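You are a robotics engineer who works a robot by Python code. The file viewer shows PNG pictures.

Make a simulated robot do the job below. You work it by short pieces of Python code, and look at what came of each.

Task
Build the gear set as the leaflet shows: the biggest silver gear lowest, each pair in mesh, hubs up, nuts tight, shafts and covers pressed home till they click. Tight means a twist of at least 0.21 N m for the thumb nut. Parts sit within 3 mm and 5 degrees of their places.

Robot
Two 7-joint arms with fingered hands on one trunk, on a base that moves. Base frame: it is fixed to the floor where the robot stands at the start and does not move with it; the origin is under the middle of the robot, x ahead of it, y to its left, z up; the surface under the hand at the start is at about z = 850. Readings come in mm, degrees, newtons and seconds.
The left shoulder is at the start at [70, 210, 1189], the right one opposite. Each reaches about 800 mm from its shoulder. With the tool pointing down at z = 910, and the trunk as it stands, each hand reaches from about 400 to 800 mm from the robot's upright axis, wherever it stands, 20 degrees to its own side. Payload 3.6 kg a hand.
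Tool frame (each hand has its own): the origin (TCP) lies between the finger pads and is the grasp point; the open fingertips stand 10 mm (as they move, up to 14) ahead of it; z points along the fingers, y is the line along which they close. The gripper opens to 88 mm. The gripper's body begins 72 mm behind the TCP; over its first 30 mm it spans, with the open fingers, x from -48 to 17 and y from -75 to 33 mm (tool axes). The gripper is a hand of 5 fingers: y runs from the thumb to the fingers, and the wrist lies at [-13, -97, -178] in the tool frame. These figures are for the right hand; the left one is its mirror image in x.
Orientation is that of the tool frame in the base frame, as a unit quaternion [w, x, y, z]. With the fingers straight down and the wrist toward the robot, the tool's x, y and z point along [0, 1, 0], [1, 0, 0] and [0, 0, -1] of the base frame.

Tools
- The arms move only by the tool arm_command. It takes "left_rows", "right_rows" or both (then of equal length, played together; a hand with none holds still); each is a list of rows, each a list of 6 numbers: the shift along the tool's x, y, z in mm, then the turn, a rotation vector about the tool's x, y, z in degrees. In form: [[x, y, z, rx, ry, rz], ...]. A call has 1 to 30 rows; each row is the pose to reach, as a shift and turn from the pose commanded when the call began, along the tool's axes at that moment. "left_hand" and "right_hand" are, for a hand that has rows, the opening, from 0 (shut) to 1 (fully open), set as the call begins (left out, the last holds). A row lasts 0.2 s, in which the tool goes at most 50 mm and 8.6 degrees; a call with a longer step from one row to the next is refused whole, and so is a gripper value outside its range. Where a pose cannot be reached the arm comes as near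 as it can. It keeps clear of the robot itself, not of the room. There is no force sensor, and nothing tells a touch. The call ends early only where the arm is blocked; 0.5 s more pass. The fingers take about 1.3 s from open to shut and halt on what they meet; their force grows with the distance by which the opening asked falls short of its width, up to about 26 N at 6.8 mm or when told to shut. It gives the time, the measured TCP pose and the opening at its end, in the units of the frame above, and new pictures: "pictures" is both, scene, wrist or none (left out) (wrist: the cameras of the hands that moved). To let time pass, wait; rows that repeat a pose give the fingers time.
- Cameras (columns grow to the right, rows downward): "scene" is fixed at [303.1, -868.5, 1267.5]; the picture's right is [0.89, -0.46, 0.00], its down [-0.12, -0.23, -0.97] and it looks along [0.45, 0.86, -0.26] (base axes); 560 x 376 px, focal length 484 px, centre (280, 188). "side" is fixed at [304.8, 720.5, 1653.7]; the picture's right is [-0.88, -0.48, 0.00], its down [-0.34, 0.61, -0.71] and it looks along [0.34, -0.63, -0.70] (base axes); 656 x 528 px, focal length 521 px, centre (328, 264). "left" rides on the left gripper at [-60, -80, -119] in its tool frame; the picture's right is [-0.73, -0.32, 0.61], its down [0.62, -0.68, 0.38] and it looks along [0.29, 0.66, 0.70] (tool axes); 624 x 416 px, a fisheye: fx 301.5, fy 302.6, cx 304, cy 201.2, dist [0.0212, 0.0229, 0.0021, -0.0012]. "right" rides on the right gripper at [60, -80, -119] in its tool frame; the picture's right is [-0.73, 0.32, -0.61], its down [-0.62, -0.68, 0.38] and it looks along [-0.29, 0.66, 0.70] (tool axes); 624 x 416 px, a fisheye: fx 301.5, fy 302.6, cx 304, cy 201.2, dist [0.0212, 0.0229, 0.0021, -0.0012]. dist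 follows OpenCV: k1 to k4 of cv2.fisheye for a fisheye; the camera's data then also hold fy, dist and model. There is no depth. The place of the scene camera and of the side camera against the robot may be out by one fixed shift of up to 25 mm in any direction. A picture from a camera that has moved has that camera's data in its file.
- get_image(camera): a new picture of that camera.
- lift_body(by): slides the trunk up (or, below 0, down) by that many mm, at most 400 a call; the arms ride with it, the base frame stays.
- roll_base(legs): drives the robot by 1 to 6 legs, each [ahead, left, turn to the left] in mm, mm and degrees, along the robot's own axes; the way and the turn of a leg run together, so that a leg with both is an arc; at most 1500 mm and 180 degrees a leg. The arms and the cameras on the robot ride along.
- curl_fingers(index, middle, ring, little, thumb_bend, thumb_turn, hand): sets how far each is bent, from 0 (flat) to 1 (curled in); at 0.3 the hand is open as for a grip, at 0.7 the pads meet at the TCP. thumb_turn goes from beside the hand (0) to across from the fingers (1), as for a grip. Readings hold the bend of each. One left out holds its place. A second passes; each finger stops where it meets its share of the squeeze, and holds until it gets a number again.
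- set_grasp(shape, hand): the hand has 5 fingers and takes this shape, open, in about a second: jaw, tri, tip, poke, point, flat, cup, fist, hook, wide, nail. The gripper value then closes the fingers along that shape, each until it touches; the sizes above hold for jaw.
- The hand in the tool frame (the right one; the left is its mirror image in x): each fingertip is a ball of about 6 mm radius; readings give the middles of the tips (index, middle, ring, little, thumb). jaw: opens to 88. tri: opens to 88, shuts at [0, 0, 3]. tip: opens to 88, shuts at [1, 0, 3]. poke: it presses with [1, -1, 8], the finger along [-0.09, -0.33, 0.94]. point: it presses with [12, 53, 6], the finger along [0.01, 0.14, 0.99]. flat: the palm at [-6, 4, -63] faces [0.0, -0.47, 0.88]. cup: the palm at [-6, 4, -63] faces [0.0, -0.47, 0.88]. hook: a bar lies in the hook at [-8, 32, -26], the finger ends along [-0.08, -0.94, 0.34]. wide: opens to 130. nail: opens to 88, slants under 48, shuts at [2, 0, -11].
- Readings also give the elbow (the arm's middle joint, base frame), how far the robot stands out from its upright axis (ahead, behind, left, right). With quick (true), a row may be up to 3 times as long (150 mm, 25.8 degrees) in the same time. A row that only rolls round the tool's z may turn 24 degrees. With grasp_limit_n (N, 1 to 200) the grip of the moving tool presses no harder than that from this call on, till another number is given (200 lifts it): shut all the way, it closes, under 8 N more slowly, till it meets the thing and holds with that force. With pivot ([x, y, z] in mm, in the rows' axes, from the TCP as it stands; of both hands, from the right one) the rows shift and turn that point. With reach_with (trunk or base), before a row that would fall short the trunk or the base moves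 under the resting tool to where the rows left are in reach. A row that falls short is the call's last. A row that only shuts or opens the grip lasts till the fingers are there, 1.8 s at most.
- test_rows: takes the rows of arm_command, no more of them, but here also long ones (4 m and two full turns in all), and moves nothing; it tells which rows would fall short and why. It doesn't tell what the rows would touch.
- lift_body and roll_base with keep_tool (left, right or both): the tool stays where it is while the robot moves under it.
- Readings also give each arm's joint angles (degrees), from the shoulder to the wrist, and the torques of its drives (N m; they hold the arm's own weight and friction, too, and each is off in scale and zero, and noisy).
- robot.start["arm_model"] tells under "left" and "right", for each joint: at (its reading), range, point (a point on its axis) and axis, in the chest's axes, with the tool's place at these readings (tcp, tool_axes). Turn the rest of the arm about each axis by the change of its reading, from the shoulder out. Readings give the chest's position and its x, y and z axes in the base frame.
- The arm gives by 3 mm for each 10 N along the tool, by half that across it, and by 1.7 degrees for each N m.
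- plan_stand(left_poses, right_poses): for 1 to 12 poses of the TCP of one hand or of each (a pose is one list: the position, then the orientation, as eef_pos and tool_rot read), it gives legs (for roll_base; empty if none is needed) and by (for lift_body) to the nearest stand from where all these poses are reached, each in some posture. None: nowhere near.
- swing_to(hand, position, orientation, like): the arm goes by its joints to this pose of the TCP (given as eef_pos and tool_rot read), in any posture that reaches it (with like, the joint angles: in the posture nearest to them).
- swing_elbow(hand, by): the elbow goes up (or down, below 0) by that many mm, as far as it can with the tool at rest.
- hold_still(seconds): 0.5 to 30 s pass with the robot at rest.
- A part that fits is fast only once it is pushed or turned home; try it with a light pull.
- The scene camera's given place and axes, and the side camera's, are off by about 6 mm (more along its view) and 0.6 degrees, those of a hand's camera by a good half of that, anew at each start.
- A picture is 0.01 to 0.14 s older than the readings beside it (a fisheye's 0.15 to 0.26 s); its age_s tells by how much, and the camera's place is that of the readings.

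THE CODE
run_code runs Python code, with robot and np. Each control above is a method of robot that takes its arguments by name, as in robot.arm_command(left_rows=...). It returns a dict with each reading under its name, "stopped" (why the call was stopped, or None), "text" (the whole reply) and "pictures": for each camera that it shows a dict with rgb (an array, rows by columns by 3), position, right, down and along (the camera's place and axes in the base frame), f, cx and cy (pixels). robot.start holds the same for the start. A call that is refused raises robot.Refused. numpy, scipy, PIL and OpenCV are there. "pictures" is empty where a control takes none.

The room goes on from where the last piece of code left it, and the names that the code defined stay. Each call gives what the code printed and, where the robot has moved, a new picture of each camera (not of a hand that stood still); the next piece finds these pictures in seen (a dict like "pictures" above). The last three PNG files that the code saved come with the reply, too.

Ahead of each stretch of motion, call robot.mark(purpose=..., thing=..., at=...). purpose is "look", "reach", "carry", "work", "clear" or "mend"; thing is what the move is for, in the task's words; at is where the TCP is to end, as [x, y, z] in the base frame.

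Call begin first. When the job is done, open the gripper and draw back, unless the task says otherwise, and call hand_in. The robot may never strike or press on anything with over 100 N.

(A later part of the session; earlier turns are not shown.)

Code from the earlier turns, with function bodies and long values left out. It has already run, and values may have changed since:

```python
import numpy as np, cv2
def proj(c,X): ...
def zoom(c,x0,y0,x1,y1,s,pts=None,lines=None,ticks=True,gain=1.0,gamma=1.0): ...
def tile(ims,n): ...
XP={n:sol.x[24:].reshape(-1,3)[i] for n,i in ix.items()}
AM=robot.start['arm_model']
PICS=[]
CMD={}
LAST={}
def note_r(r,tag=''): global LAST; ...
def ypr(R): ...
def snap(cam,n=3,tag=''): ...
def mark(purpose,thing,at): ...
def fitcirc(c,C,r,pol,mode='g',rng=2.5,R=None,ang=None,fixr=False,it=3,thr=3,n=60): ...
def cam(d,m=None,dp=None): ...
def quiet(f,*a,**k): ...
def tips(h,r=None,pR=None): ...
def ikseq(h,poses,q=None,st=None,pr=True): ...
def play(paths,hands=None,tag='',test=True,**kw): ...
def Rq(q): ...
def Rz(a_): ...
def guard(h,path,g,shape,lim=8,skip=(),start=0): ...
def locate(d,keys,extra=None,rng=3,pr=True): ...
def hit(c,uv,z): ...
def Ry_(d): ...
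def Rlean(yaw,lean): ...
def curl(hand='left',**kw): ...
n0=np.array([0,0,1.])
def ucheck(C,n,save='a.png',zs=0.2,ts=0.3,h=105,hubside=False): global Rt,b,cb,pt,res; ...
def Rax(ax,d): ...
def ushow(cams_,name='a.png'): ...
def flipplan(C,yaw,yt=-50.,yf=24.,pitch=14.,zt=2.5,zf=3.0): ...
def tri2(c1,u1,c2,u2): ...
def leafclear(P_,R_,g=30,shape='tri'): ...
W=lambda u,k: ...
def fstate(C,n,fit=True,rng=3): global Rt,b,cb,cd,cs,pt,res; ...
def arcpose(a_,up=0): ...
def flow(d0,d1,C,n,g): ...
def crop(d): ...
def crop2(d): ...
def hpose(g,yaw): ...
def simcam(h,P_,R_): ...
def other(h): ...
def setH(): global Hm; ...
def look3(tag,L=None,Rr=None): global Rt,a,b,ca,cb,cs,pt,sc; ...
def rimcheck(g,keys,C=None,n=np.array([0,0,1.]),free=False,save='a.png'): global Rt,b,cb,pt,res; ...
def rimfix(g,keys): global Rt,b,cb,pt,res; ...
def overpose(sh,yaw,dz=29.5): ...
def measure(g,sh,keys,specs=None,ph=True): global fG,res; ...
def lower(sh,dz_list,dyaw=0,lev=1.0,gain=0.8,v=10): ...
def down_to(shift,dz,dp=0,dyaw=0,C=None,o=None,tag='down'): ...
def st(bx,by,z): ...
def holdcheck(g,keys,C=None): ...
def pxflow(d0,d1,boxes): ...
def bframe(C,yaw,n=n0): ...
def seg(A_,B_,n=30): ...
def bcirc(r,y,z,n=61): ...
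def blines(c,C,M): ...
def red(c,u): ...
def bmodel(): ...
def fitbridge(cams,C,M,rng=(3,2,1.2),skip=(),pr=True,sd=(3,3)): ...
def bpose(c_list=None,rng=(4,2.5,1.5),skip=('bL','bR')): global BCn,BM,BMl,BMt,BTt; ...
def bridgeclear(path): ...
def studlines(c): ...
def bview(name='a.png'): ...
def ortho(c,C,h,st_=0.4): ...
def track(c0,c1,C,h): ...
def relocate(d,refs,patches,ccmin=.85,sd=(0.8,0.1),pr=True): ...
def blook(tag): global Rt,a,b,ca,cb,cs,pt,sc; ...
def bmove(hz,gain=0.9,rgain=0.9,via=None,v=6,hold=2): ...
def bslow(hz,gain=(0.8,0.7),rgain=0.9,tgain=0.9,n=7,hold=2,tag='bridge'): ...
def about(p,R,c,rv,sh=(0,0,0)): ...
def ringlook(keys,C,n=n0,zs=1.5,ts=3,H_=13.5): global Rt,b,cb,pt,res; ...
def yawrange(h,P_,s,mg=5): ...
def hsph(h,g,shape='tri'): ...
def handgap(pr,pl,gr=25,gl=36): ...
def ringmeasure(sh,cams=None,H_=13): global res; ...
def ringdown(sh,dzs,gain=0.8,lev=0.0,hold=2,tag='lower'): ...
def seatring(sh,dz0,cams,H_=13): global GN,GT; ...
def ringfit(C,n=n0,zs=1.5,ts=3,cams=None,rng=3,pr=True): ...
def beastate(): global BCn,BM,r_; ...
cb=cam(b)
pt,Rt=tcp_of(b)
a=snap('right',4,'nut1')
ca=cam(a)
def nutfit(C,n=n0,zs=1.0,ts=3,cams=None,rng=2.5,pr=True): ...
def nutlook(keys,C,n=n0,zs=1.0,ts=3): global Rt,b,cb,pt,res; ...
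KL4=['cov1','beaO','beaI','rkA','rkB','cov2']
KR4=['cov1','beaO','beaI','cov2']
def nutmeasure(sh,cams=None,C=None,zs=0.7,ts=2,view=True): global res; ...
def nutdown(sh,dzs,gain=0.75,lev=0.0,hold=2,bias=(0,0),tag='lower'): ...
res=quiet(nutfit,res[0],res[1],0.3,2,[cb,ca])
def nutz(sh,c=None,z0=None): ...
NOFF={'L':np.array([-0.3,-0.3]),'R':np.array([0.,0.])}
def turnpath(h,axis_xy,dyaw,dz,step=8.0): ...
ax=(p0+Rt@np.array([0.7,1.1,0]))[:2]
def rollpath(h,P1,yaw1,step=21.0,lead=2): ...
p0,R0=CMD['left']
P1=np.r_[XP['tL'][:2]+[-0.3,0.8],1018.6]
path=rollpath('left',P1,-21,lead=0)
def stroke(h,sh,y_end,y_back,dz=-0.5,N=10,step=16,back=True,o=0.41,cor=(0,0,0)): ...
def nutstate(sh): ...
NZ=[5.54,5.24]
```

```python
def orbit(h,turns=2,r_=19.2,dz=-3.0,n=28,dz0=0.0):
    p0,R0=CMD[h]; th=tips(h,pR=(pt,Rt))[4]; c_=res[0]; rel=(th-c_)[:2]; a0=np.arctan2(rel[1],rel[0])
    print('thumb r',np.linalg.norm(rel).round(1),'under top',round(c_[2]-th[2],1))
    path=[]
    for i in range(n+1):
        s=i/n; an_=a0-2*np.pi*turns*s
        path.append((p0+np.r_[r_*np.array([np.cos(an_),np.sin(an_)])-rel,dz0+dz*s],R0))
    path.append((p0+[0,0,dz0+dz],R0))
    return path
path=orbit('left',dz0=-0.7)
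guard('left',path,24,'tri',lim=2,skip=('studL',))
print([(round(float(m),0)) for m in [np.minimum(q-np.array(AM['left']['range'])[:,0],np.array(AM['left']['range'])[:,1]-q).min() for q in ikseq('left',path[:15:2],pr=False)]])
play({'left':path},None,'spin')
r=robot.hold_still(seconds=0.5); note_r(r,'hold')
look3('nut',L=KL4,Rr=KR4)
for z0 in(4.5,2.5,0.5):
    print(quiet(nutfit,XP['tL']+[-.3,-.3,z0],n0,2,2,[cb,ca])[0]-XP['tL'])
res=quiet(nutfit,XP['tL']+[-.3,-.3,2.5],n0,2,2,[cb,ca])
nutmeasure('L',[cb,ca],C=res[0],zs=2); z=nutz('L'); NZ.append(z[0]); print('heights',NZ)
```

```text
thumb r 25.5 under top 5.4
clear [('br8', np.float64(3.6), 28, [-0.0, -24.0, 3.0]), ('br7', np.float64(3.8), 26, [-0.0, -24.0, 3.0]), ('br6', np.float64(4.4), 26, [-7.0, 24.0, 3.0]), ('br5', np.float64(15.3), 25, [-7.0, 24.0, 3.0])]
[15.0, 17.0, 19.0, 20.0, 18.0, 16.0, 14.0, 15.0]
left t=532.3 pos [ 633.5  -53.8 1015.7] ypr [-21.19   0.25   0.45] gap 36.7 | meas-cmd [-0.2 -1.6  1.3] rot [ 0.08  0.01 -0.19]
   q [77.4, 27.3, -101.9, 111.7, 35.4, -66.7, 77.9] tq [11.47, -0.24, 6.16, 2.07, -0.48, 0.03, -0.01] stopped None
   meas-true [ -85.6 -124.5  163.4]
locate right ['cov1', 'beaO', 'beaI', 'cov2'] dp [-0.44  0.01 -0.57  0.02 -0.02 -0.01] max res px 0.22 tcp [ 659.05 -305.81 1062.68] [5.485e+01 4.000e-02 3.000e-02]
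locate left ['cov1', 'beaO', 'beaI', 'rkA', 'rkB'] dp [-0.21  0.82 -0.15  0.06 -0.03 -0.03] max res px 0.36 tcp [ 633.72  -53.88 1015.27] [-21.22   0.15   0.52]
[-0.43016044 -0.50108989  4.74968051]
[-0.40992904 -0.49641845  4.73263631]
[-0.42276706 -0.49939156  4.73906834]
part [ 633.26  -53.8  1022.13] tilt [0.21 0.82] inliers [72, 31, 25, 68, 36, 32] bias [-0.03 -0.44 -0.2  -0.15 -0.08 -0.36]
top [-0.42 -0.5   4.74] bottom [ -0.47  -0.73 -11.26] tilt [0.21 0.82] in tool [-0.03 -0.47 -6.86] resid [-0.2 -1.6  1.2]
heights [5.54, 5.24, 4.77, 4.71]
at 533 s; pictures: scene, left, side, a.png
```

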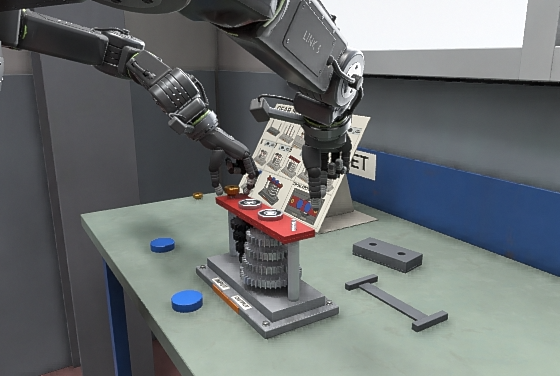

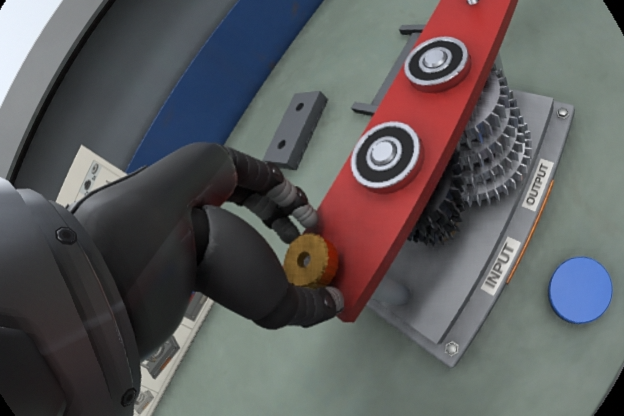

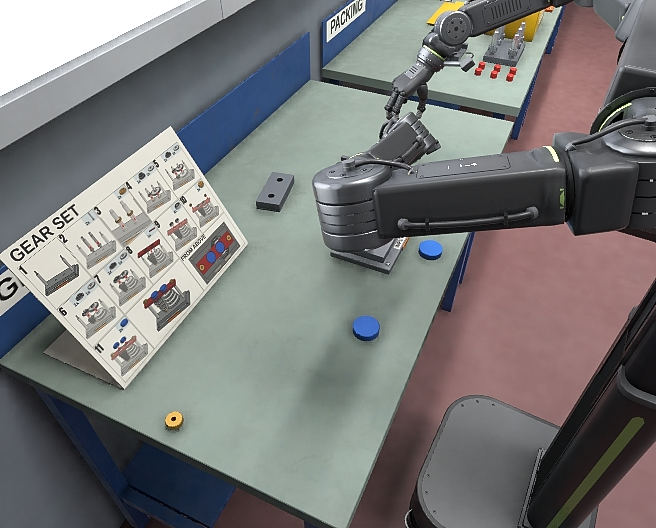

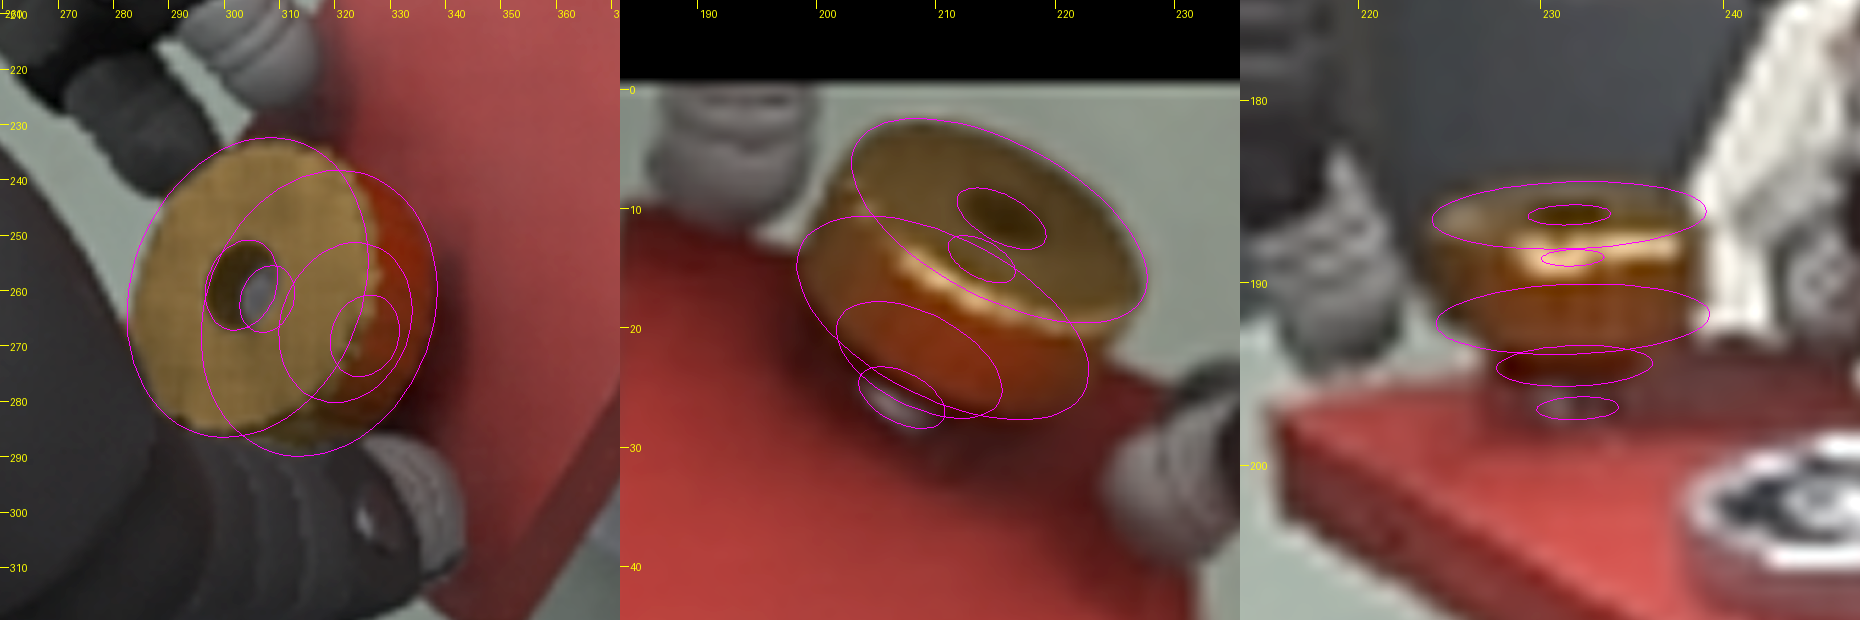

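```python
import inspect
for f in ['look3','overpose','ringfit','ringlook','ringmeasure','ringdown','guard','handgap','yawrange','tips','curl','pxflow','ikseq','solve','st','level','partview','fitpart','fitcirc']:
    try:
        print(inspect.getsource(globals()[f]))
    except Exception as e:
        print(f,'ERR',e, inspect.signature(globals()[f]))
nutstate('L')
print(CMD['left'][0], ypr(CMD['left'][1]))
print(LAST['text'][:3000])
```

```text
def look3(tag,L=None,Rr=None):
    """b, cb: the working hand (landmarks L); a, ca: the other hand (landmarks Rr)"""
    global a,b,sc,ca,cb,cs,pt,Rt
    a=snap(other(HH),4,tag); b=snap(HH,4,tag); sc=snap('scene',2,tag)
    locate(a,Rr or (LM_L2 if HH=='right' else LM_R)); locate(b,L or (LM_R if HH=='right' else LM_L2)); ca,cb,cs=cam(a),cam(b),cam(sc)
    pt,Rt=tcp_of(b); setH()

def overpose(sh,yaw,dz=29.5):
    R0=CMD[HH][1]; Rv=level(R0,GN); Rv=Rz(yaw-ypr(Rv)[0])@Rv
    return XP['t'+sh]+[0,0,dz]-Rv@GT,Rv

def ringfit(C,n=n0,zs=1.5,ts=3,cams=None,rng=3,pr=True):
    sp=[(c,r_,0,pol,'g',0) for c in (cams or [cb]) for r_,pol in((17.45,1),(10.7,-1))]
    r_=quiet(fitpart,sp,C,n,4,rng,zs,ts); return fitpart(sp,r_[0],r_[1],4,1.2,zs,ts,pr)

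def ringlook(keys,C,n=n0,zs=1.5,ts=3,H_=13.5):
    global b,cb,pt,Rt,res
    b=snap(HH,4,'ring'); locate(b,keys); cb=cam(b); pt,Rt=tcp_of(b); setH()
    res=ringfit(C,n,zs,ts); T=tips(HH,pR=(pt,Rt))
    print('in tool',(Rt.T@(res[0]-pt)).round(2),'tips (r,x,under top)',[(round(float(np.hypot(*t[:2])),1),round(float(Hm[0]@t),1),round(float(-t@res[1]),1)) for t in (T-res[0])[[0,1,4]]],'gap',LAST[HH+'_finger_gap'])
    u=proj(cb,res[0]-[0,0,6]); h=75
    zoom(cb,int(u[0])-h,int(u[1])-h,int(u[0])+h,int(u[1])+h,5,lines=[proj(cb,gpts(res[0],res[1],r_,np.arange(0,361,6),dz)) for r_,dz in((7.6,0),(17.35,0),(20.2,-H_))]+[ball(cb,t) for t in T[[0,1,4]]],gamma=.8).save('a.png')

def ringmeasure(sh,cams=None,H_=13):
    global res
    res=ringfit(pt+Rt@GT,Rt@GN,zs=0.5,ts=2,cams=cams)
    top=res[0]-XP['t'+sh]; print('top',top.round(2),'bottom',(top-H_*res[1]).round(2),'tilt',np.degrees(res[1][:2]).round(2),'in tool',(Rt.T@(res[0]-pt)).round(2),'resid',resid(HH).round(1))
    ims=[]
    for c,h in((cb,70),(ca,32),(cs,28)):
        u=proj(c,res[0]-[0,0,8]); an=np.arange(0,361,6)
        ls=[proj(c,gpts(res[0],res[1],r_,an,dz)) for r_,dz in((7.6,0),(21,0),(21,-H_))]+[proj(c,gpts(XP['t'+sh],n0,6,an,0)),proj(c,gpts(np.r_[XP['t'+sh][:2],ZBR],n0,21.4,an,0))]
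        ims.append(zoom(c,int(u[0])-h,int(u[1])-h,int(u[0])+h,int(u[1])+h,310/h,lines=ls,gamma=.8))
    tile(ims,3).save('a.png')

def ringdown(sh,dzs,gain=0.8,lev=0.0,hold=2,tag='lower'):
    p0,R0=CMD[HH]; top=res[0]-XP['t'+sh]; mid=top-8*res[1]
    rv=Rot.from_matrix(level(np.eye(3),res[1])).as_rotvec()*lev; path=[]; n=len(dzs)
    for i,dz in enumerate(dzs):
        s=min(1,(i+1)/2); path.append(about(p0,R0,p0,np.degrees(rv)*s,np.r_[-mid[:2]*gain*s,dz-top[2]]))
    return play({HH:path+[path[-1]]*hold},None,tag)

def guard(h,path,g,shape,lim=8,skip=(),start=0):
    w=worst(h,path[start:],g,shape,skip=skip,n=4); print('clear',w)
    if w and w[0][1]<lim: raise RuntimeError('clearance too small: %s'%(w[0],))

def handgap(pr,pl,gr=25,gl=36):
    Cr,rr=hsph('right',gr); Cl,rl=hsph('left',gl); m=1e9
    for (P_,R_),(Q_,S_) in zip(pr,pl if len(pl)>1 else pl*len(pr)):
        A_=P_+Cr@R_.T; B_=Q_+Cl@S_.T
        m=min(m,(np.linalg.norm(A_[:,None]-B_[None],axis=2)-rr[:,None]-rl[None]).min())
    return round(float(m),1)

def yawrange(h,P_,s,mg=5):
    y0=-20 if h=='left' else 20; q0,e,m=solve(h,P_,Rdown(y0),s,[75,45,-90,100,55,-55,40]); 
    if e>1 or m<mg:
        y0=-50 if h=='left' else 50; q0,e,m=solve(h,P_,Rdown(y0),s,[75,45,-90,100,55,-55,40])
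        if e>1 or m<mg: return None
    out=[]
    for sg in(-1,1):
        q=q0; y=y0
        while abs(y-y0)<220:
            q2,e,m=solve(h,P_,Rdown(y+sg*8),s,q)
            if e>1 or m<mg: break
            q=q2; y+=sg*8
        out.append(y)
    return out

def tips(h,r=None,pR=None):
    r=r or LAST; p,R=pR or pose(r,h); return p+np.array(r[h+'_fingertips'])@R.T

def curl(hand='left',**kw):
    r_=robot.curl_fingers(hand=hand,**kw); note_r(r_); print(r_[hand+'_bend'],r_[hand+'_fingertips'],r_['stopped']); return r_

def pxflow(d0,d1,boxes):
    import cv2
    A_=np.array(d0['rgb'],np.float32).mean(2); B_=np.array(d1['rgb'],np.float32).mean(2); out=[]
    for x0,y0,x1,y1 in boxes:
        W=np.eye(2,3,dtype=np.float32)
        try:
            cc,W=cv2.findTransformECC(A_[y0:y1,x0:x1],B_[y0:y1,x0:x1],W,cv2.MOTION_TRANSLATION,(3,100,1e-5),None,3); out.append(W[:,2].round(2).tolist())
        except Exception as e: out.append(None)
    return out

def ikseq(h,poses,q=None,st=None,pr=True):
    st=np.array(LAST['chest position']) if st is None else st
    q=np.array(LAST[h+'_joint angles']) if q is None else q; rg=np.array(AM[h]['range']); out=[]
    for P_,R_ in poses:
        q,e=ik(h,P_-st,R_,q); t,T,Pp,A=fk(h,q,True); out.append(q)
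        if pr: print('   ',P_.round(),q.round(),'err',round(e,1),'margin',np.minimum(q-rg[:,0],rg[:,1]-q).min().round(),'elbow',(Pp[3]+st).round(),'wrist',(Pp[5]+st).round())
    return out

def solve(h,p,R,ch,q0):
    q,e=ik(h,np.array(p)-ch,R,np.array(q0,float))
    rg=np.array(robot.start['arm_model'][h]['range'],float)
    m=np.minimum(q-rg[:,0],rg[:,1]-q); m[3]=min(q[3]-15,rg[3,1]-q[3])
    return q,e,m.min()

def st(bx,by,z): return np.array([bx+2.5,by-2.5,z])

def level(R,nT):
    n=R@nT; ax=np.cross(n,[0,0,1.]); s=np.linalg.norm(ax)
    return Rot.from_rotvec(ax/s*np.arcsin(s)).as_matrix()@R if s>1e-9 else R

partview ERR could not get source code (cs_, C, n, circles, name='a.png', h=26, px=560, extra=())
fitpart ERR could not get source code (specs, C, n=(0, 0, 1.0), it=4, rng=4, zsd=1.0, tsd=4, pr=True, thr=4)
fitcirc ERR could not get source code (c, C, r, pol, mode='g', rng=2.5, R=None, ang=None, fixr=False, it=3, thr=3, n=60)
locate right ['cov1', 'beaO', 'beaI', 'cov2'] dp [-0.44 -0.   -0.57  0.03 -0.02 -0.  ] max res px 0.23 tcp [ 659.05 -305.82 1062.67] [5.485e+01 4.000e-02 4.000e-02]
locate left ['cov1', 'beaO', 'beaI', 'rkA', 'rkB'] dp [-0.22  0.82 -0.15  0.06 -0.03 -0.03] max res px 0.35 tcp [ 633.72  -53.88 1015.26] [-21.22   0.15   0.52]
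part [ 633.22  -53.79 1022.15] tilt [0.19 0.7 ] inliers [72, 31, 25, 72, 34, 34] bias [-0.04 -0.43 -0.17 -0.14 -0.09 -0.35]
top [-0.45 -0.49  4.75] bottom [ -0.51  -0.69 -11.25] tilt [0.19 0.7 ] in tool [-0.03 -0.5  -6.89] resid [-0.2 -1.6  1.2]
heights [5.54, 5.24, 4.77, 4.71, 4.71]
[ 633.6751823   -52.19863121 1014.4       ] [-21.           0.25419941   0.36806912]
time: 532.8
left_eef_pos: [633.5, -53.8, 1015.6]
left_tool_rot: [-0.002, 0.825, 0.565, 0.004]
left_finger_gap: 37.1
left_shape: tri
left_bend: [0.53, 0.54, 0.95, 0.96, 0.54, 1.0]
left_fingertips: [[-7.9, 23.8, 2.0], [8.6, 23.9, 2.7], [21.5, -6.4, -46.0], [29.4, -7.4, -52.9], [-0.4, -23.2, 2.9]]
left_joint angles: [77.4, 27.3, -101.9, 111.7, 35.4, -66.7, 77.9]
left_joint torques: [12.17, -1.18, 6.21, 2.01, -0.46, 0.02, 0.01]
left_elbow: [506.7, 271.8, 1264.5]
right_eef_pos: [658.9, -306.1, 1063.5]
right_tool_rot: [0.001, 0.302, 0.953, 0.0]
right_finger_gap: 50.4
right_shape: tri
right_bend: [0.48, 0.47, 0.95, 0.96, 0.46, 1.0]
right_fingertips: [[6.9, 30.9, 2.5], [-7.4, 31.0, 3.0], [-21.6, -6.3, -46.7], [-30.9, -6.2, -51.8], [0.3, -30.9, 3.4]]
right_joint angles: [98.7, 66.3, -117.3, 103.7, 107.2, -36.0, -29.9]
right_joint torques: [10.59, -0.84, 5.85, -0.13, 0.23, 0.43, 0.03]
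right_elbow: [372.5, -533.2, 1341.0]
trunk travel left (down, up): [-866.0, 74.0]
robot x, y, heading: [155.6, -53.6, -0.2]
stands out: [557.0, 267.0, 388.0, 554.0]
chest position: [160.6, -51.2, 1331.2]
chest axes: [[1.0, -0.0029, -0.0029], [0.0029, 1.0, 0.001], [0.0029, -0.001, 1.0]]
at 533 s; pictures: a.png
```

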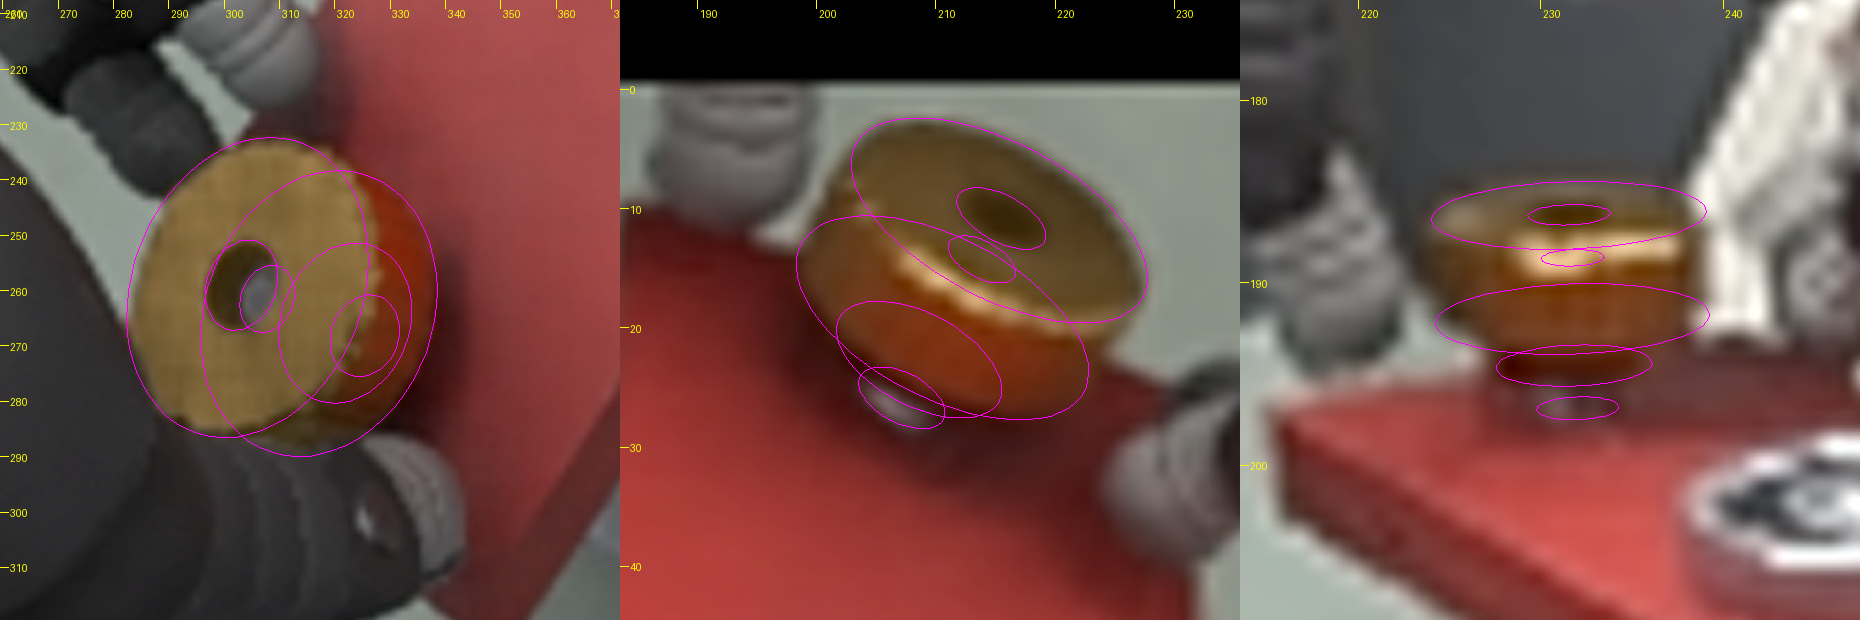

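```python
mark('work','thumb nut on the left stud',[633.5,-53.6,1018.5])
stroke('left','L',-116,-21,dz=-0.45,N=10,cor=(-0.3,0.3,3.5))
nutstate('L')
print(LAST['left_joint angles'])
```

```text
left t=534.1 pos [ 634.5  -52.2 1018.4] ypr [-21.28   0.06   0.32] gap 22.5 | meas-cmd [ 1.1 -0.3  0.5] rot [-0.05  0.2  -0.28]
   q [77.7, 27.6, -101.7, 112.3, 35.8, -67.0, 77.8] tq [11.44, -0.48, 6.17, 2.4, -0.48, 0.05, 0.08] stopped None
   meas-true [ -84.5 -123.   162.6]
left t=537.4 pos [ 633.3  -53.7 1017.8] ypr [-116.13    0.23   -0.52] gap 21.2 | meas-cmd [-0.1 -1.8  0.4] rot [-0.24  0.11 -0.13]
   q [79.7, 24.0, -98.9, 81.3, 118.7, -58.5, -71.7] tq [14.21, -0.61, 6.85, 0.37, 0.03, 0.12, -0.01] stopped None
   meas-true [ -85.7 -124.5  162.4]
left t=540.5 pos [ 633.8  -52.7 1018.8] ypr [-21.1    0.15   0.38] gap 35.7 | meas-cmd [ 0.4 -0.8  1.4] rot [ 0.02  0.1  -0.1 ]
   q [78.4, 27.6, -102.1, 112.5, 36.2, -66.9, 78.3] tq [11.53, -1.23, 6.44, 1.58, -0.44, -0.06, 0.04] stopped None
   meas-true [ -85.2 -123.5  163.4]
locate right ['cov1', 'beaO', 'beaI'] dp [-0.28 -0.4  -0.76 -0.01 -0.    0.  ] max res px 0.37 tcp [ 659.16 -305.93 1062.53] [ 5.486e+01  3.000e-02 -1.000e-02]
locate left ['cov1', 'beaO', 'beaI', 'rkA', 'rkB'] dp [-1.13 -1.32 -0.45  0.02  0.01 -0.25] max res px 0.32 tcp [ 633.02  -53.84 1018.21] [-21.36   0.14   0.37]
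part [ 633.35  -53.64 1021.67] tilt [1.12 0.56] inliers [70, 38, 25, 72, 36, 29] bias [ 0.13 -0.2  -0.11 -0.1  -0.12 -0.36]
top [-0.32 -0.34  4.28] bottom [ -0.64  -0.49 -11.72] tilt [1.12 0.56] in tool [ 0.33  0.24 -3.46] resid [ 0.4 -0.8  1.4]
heights [5.54, 5.24, 4.77, 4.71, 4.71, 4.3]
[78.4, 27.6, -102.1, 112.5, 36.2, -66.9, 78.3]
at 541 s; pictures: scene, side, a.png
```

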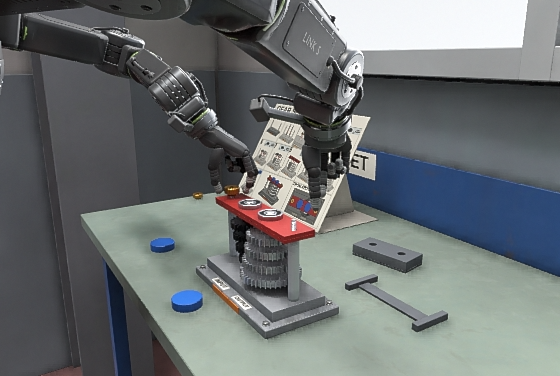

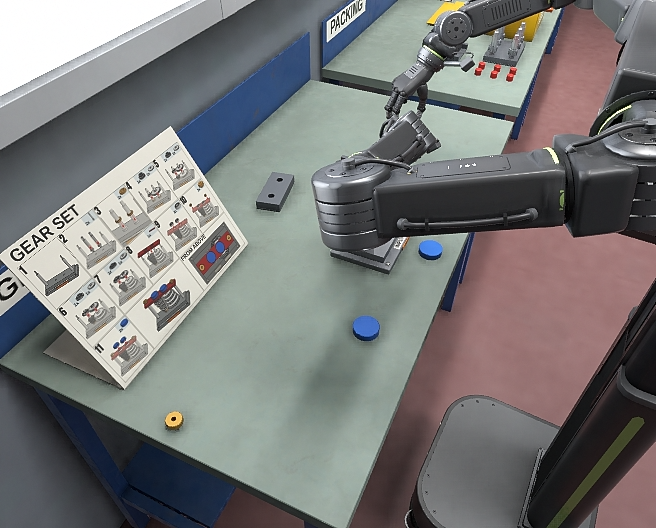

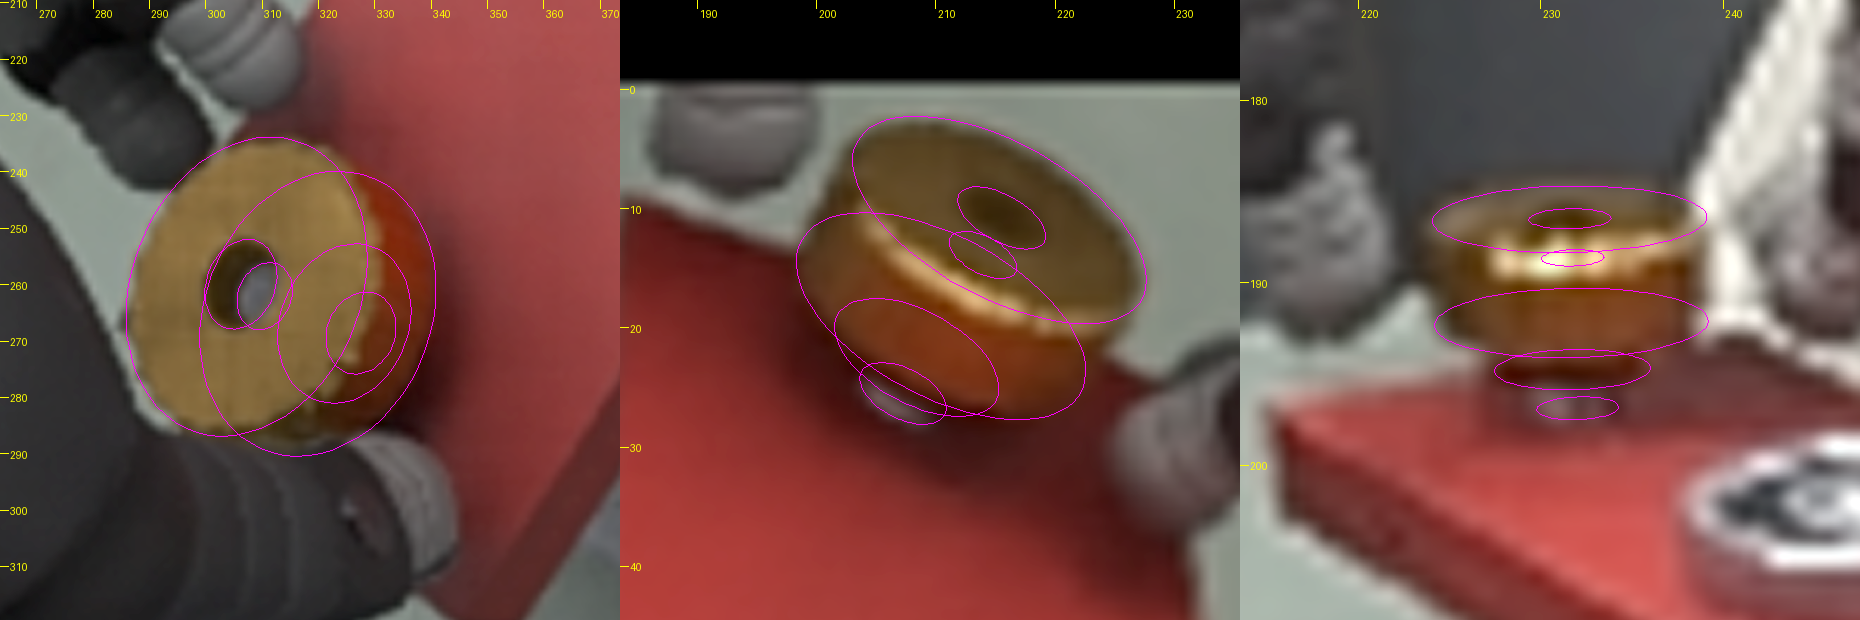

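```python
import io,contextlib
def qrun(f,*a_,**k_):
    s=io.StringIO()
    with contextlib.redirect_stdout(s): out=f(*a_,**k_)
    return out,s.getvalue()
def strokes(h,sh,y_end,y_back,n,N=10,dz=-0.4,stop=0.6,o=0.41):
    for i in range(n):
        inT=Rt.T@(res[0]-pt); 
        cor=np.zeros(3); cor[:2]=0.5*(res[0]-pt)[:2]*(np.abs((res[0]-pt)[:2])>0.5); cor[2]=0.6*((res[0]-pt)[2]-3.0)*(abs((res[0]-pt)[2]-3.0)>0.6)
        _,t1=qrun(stroke,h,sh,y_end,y_back,dz=dz,N=N,cor=cor,o=o)
        _,t2=qrun(nutstate,sh)
        print([l[:130] for l in t1.split('\n') if 'gap' in l][1]); print([l for l in t1.split('\n') if 'stopped' in l][1])
        print([l for l in t2.split('\n') if l.startswith('top')][0], NZ[-1], 'cor',cor.round(1))
        if 'stopped None' not in t1 or t1.count('stopped None')<3: print(t1); break
        if NZ[-2]-NZ[-1]<0.15 or NZ[-1]<stop: break
strokes('left','L',-116,-21,5)
print(NZ)
```

```text
left t=545.5 pos [ 632.8  -53.4 1018. ] ypr [-116.13    0.37   -0.44] gap 21.2 | meas-cmd [-0.6 -1.5  1. ] rot [-0.15 -0.03 -0.13]
   q [80.2, 23.9, -99.7, 81.3, 119.3, -58.1, -72.0] tq [14.87, 0.0, 6.86, -0.09, -0.03, 0.12, -0.09] stopped None
top [-0.45 -0.41  4.05] bottom [ -0.55  -0.33 -11.95] tilt [ 0.38 -0.31] in tool [-0.45 -0.51 -3.63] resid [ 0.4 -1.   1.8] 4.09 cor [0. 0. 0.]
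left t=553.7 pos [ 633.4  -53.2 1017.3] ypr [-1.1588e+02  1.0000e-01 -6.1000e-01] gap 20.3 | meas-cmd [ 0.4 -1.3  0.3] rot [-0.32 
   q [80.5, 23.8, -100.3, 81.3, 120.0, -57.6, -72.2] tq [14.73, -0.47, 7.21, 0.01, 0.02, 0.39, -0.13] stopped None
top [-0.49 -0.43  4.  ] bottom [ -0.54  -0.42 -12.  ] tilt [ 0.2  -0.03] in tool [-0.97  1.25 -2.83] resid [0.7 1.1 1.4] 4.03 cor [-0.3 -0.   0.4]
[5.54, 5.24, 4.77, 4.71, 4.71, 4.3, 4.09, 4.03]
at 557 s; pictures: scene, side, a.png
```

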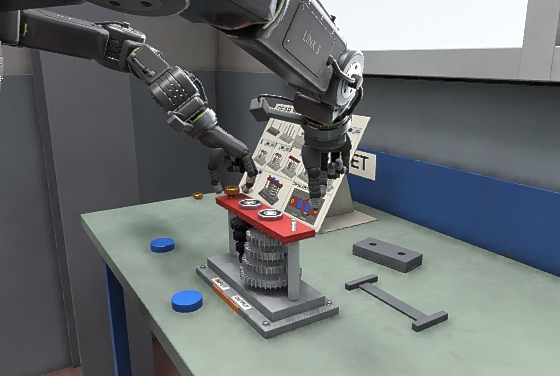

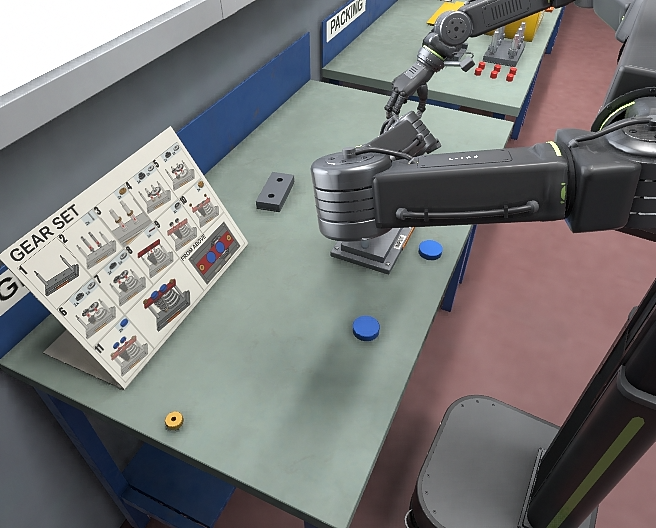

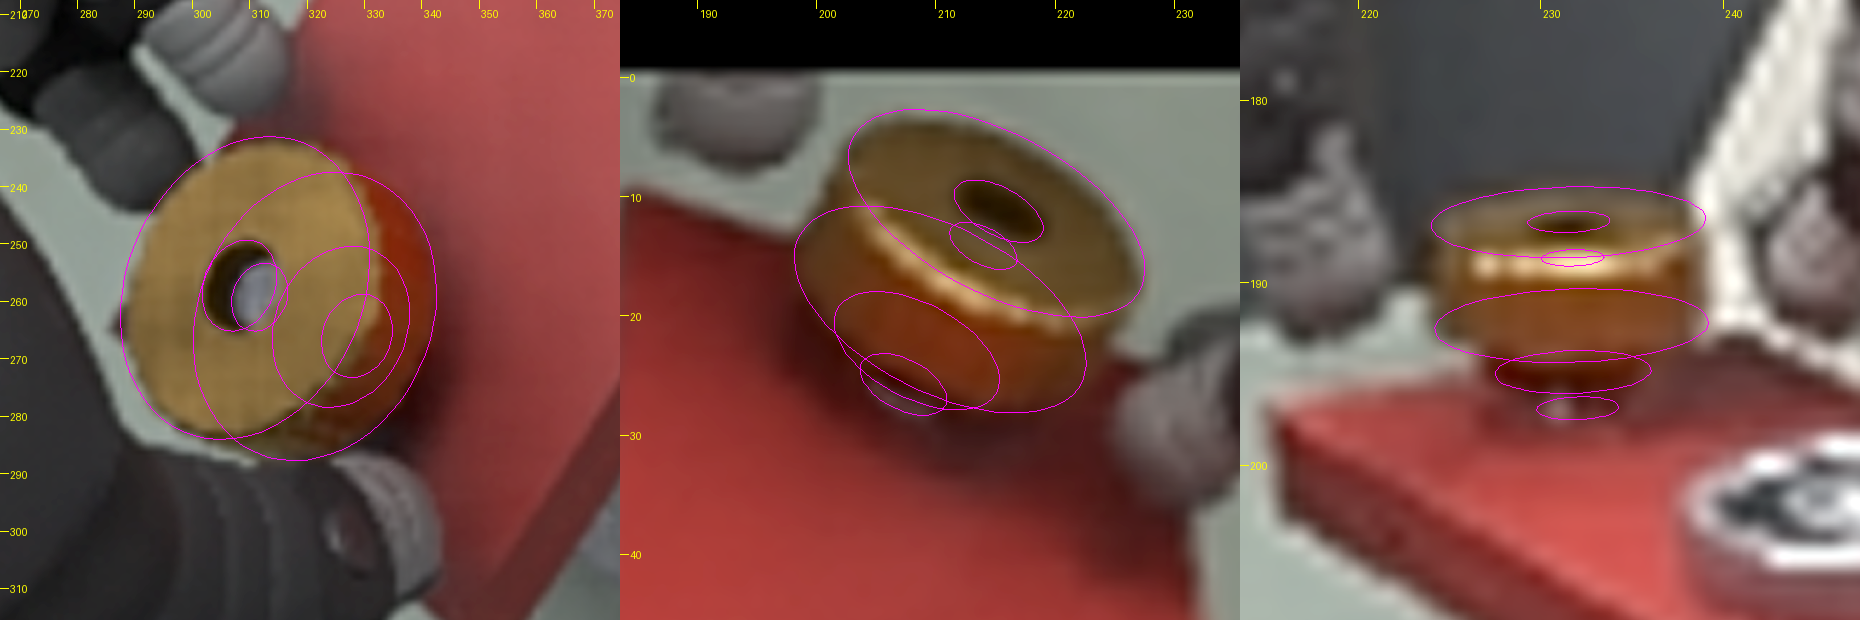

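```python
a=snap('right',12,'gap'); sc=snap('scene',12,'gap'); locate(a,KR4); ca=cam(a); cs=cam(sc)
ims=[]
for c,h in((ca,22),(cs,18)):
    u=proj(c,np.r_[XP['tL'][:2],1008])
    ims.append(zoom(c,int(u[0])-h,int(u[1])-h,int(u[0])+h,int(u[1])+h,450/h,lines=[],gamma=.55))
tile(ims,2).save('a.png')
print([ (k,[ (d.get('tag'), d.get('cam',None)) for d in v][:3]) for k,v in PICS.items()][:3] if isinstance(PICS,dict) else (len(PICS), [ {k:(v if not hasattr(v,'shape') or v.size<10 else v.shape) for k,v in PICS[0].items()} ]))
```

```text
locate right ['cov1', 'beaO', 'beaI', 'cov2'] dp [-0.39 -0.22 -0.77  0.02 -0.01 -0.02] max res px 0.24 tcp [ 659.   -305.75 1062.58] [5.484e+01 3.000e-02 2.000e-02]
(506, [{'position': array([ 425.3, -192.7, 1268.3]), 'right': array([ 0.3242, -0.7267,  0.6057]), 'down': array([-0.6813, -0.6235, -0.3835]), 'along': array([ 0.6563, -0.2884, -0.6972]), 'f': 301.5, 'cx': 304.0, 'cy': 201.2, 'fy': 302.6, 'dist': array([ 0.0212,  0.0229,  0.0021, -0.0012]), 'model': 'fisheye', 'age_s': 0.217, 'rgb': (416, 624, 3), 'std': np.float64(4.484151660331694), 'cam': 'right', 'tag': 'start', 'r': {'stopped': None, 'time': 0.0, 'left_eef_pos': [463.0, 98.5, 1150.5], 'left_tool_rot': [0.0, 0.706, 0.708, 0.0], 'left_finger_gap': 87.5, 'left_shape': 'jaw', 'left_bend': [0.3, 0.3, 0.3, 0.3, 0.3, 0.97], 'left_fingertips': [[-5.4, 48.5, 1.8], [8.3, 50.0, 3.2], [22.9, 49.7, -0.1], [36.3, 47.7, -15.7], [-0.4, -49.9, 1.9]], 'left_joint angles': [124.8, 41.2, -100.4, 122.2, 82.1, -80.9, 81.8], 'left_joint torques': [9.99, -2.26, 5.6, -1.85, -0.53, -0.01, 0.04], 'left_elbow': [277.0, 392.3, 1327.0], 'right_eef_pos': [505.3, -251.7, 1149.4], 'right_tool_rot': [-0.002, 0.707, 0.707, 0.0], 'right_finger_gap': 87.5, 'right_shape': 'jaw', 'right_bend': [0.3, 0.3, 0.3, 0.3,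 0.3, 0.97], 'right_fingertips': [[5.1, 49.2, 3.0], [-8.7, 49.3, 2.8], [-22.9, 50.9, 0.5], [-36.0, 47.7, -15.3], [-0.2, -50.2, 0.4]], 'right_joint angles': [112.8, 64.3, -90.3, 116.0, -101.4, 80.9, -127.4], 'right_joint torques': [9.86, -2.37, 5.65, -1.37, -0.32, -0.26, -0.02], 'right_elbow': [214.0, -472.8, 1251.5], 'trunk travel left (down, up)': [-725.0, 215.0], 'robot x, y, heading': [0.4, 0.7, 0.4], 'stands out': [569.0, 267.0, 456.0, 540.0], 'chest position': [3.6, -0.5, 1188.9], 'chest axes': [[1.0, 0.0, -0.0026], [0.0, 1.0, 0.0005], [0.0026, -0.0005, 1.0]], 'arm_model': {'left': {'at': [124.82, 41.23, -100.4, 122.2, 82.14, -80.93, 81.8], 'range': [[-66.0, 170.0], [-23.0, 147.0], [-147.0, 147.0], [2.0, 144.0], [-164.0, 164.0], [-81.0, 81.0], [-172.0, 172.0]], 'point': [[67.0, 143.0, 0.2], [67.0, 210.9, 0.2], [123.7, 271.6, 39.8], [274.5, 391.7, 138.8], [319.0, 305.4, 149.2], [360.3, 111.9, 141.3], [393.6, 111.9, 97.5]], 'axis': [[0.0, -1.0, 0.0005], [-0.5731, 0.0004, 0.8195], [-0.6163, -0.6593, -0.4307], [0.4662, 0.1353, -0.8743], [-0.2087, 0.9772, 0.04], [-0.7879, -0.1438, -0.5988], [-0.605, -0.0005, 0.7962]], 'slides': [False, False, False, False, False, False, False], 'tcp': [457.9, 99.3, -36.1], 'tool_axes': [[-0.0012, 1.0, -0.0003], [1.0, 0.0012, 0.004], [0.004, -0.0003, -1.0]]}, 'right': {'at': [112.84, 64.35, -90.29, 116.02, -101.37, 80.92, -127.43], 'range': [[-66.0, 170.0], [-23.0, 147.0], [-147.0, 147.0], [2.0, 144.0], [-164.0, 164.0], [-81.0, 81.0], [-172.0, 172.0]], 'point': [[67.0, -141.7, 0.4], [67.0, -209.7, 0.4], [103.6, -292.6, 16.0], [213.4, -473.6, 62.5], [287.8, -418.5, 93.6], [401.3, -263.1, 140.6], [434.5, -263.1, 96.8]], 'axis': [[0.0, -1.0, 0.0005], [0.3906, -0.0005, -0.9206], [0.3985, -0.9014, 0.1695], [-0.3864, 0.0027, 0.9223], [0.5727, 0.7845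, 0.2376], [-0.6326, 0.6074, -0.4805], [0.6051, 0.0005, -0.7961]], 'slides': [False, False, False, False, False, False, False], 'tcp': [498.9, -250.5, -36.8], 'tool_axes': [[-0.0007, 1.0, 0.0001], [1.0, 0.0007, 0.0041], [0.0041, 0.0001, -1.0]]}}}, 'id': 0, 'obs': {'S1': array([76.84324806, 27.57657469]), 'B1': array([13.91206844, 69.84586585]), 'B2': array([ 37.85667984, 128.75068687]), 'pLt': array([127.625,  76.5  ]), 'pLs': array([123.125,  94.   ]), 'B4': array([168.69163503,  76.95262666]), 'hI': array([149.46077244, 172.21874036]), 'hO': array([188.84397853, 201.20443655]), 'cov1': array([ 98.33333333, 252.66666667]), 'pRt': array([276.5       , 191.66666667]), 'pRs': array([263.83333333, 201.5       ]), 'cFL': array([ 79.5       , 159.66666667]), 'cFR': array([222.83333333, 263.        ]), 'sFL': array([ 75.16666667, 171.33333333]), 'sFR': array([214.33333333, 271.        ]), 'bea2': array([205.59224026,  60.2268324 ]), 'shA': array([271.16666667,  43.33333333]), 'shB': array([301.83333333,  65.        ]), 'S4': array([315.86212809, 134.27864854]), 'brL': array([241.51037868, 139.76830833]), 'boL': array([269.78418128, 165.09143347]), 'boR': array([298.0758508 , 187.11451576]), 'ring1old': array([ 80.68842306, 101.65200975])}, 'tr': (array([ 505.31437073, -251.95279036, 1149.40247608]), array([[-1.93292826e-04,  9.99996792e-01, -2.52548875e-03],
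       [ 9.99997211e-01,  1.99236644e-04,  2.35349237e-03],
       [ 2.35398799e-03, -2.52502679e-03, -9.99994041e-01]])), 'dp': array([-0.05049507, -0.03671577,  0.22628479,  0.00988164, -0.02221236,
        0.05963891]), 'sig': {'hI': 0.2, 'hO': 0.2, 'brL': 0.2, 'boL': 0.2, 'boR': 0.2, 'bea2': 0.2, 'S1': 0.2, 'S4': 0.2, 'B1': 0.2, 'B2': 0.2, 'B4': 0.2, 'ring1old': 0.2}}])
at 557 s; pictures: a.png
```

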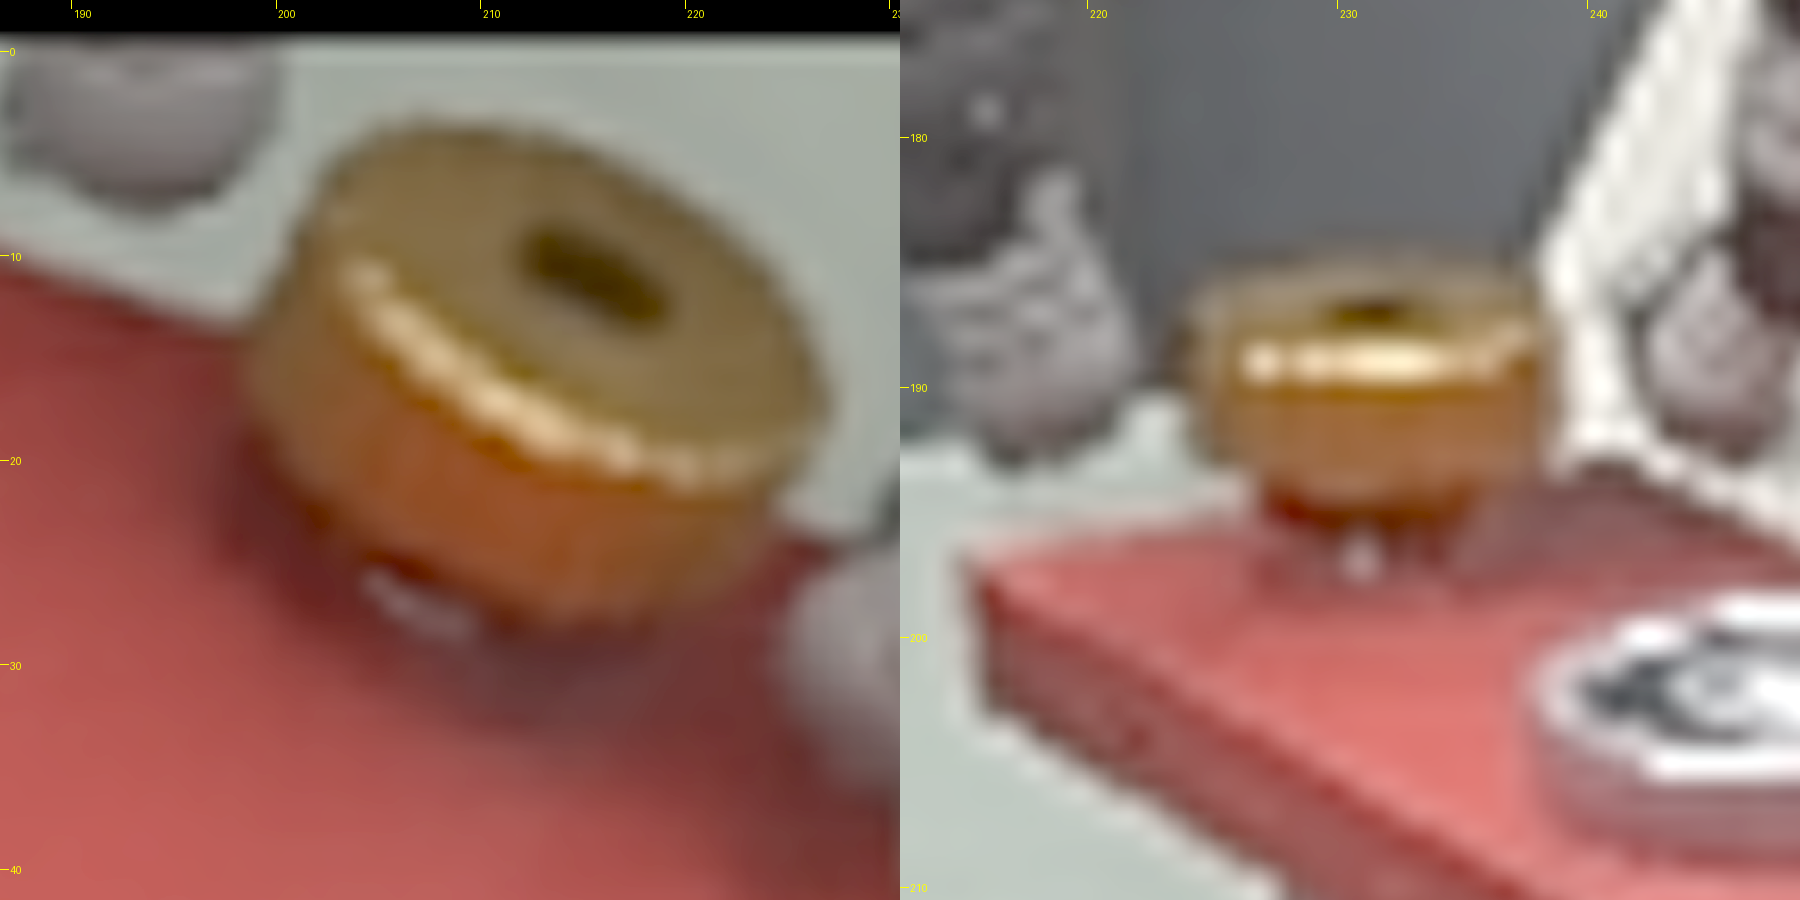

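```python
seq=[d for d in PICS[-80:] if d['cam']=='right' and d['tag'] in('nut','gap')]
sq=[d for d in PICS[-80:] if d['cam']=='scene' and d['tag'] in('nut','gap')]
ul=proj(ca,XP['beaI']); print(ul)
box_n=(203,4,226,20); box_b=(int(ul[0])-22,int(ul[1])-18,int(ul[0])+22,int(ul[1])+18)
for d in seq[-10:]:
    print(round(d['r']['time'],1),pxflow(seq[-1],d,[box_n,box_b]))
for d in sq[-10:]:
    print(round(d['r']['time'],1),pxflow(sq[-1],d,[(224,183,238,194),(238,196,262,212)]))
print(proj(ca,res[0]+[0,0,1])-proj(ca,res[0]), proj(cs,res[0]+[0,0,1])-proj(cs,res[0]))
ims=[]
for d in [x for x in PICS[-80:] if x['cam']=='left' and x['tag']=='nut'][-5:]:
    c=cam(d); u=proj(c,res[0]-[0,0,4]); h=36
    ims.append(zoom(c,int(u[0])-h,int(u[1])-h,int(u[0])+h,int(u[1])+h,380/(2*h),lines=[],gamma=.7))
tile(ims,5).save('a.png')
```

```text
[212.1047032   64.62855013]
525.8 [[0.9800000190734863, -0.7400000095367432], [-0.10000000149011612, -0.3499999940395355]]
532.8 [[1.1299999952316284, -0.03999999910593033], [-0.10000000149011612, 0.09000000357627869]]
532.8 [[1.1399999856948853, -0.05000000074505806], [-0.10000000149011612, 0.09000000357627869]]
540.5 [[0.9200000166893005, -0.15000000596046448], [-0.10000000149011612, -0.3199999928474426]]
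548.8 [[0.7400000095367432, 0.019999999552965164], [-0.05999999865889549, -0.2800000011920929]]
557.0 [[0.0, 0.0], [-0.0, -0.0]]
557.0 [[0.0, 0.0], [-0.0, -0.0]]
496.9 [None, [-0.07999999821186066, -0.1599999964237213]]
525.8 [[-0.4399999976158142, -0.6200000047683716], [-0.009999999776482582, 0.019999999552965164]]
532.8 [[0.75, -0.5899999737739563], [0.0, 0.05000000074505806]]
532.8 [[0.7300000190734863, -0.6299999952316284], [0.009999999776482582, 0.05000000074505806]]
540.5 [[0.10000000149011612, -0.3400000035762787], [-0.009999999776482582, 0.009999999776482582]]
548.8 [[-0.20000000298023224, -0.05999999865889549], [0.009999999776482582, 0.0]]
557.0 [[0.0, 0.009999999776482582], [-0.0, 0.0]]
557.0 [[-0.0, 0.0], [0.0, -0.0]]
[ 0.44087832 -0.74773148] [-0.01669216 -0.51667775]
at 557 s; pictures: a.png
```

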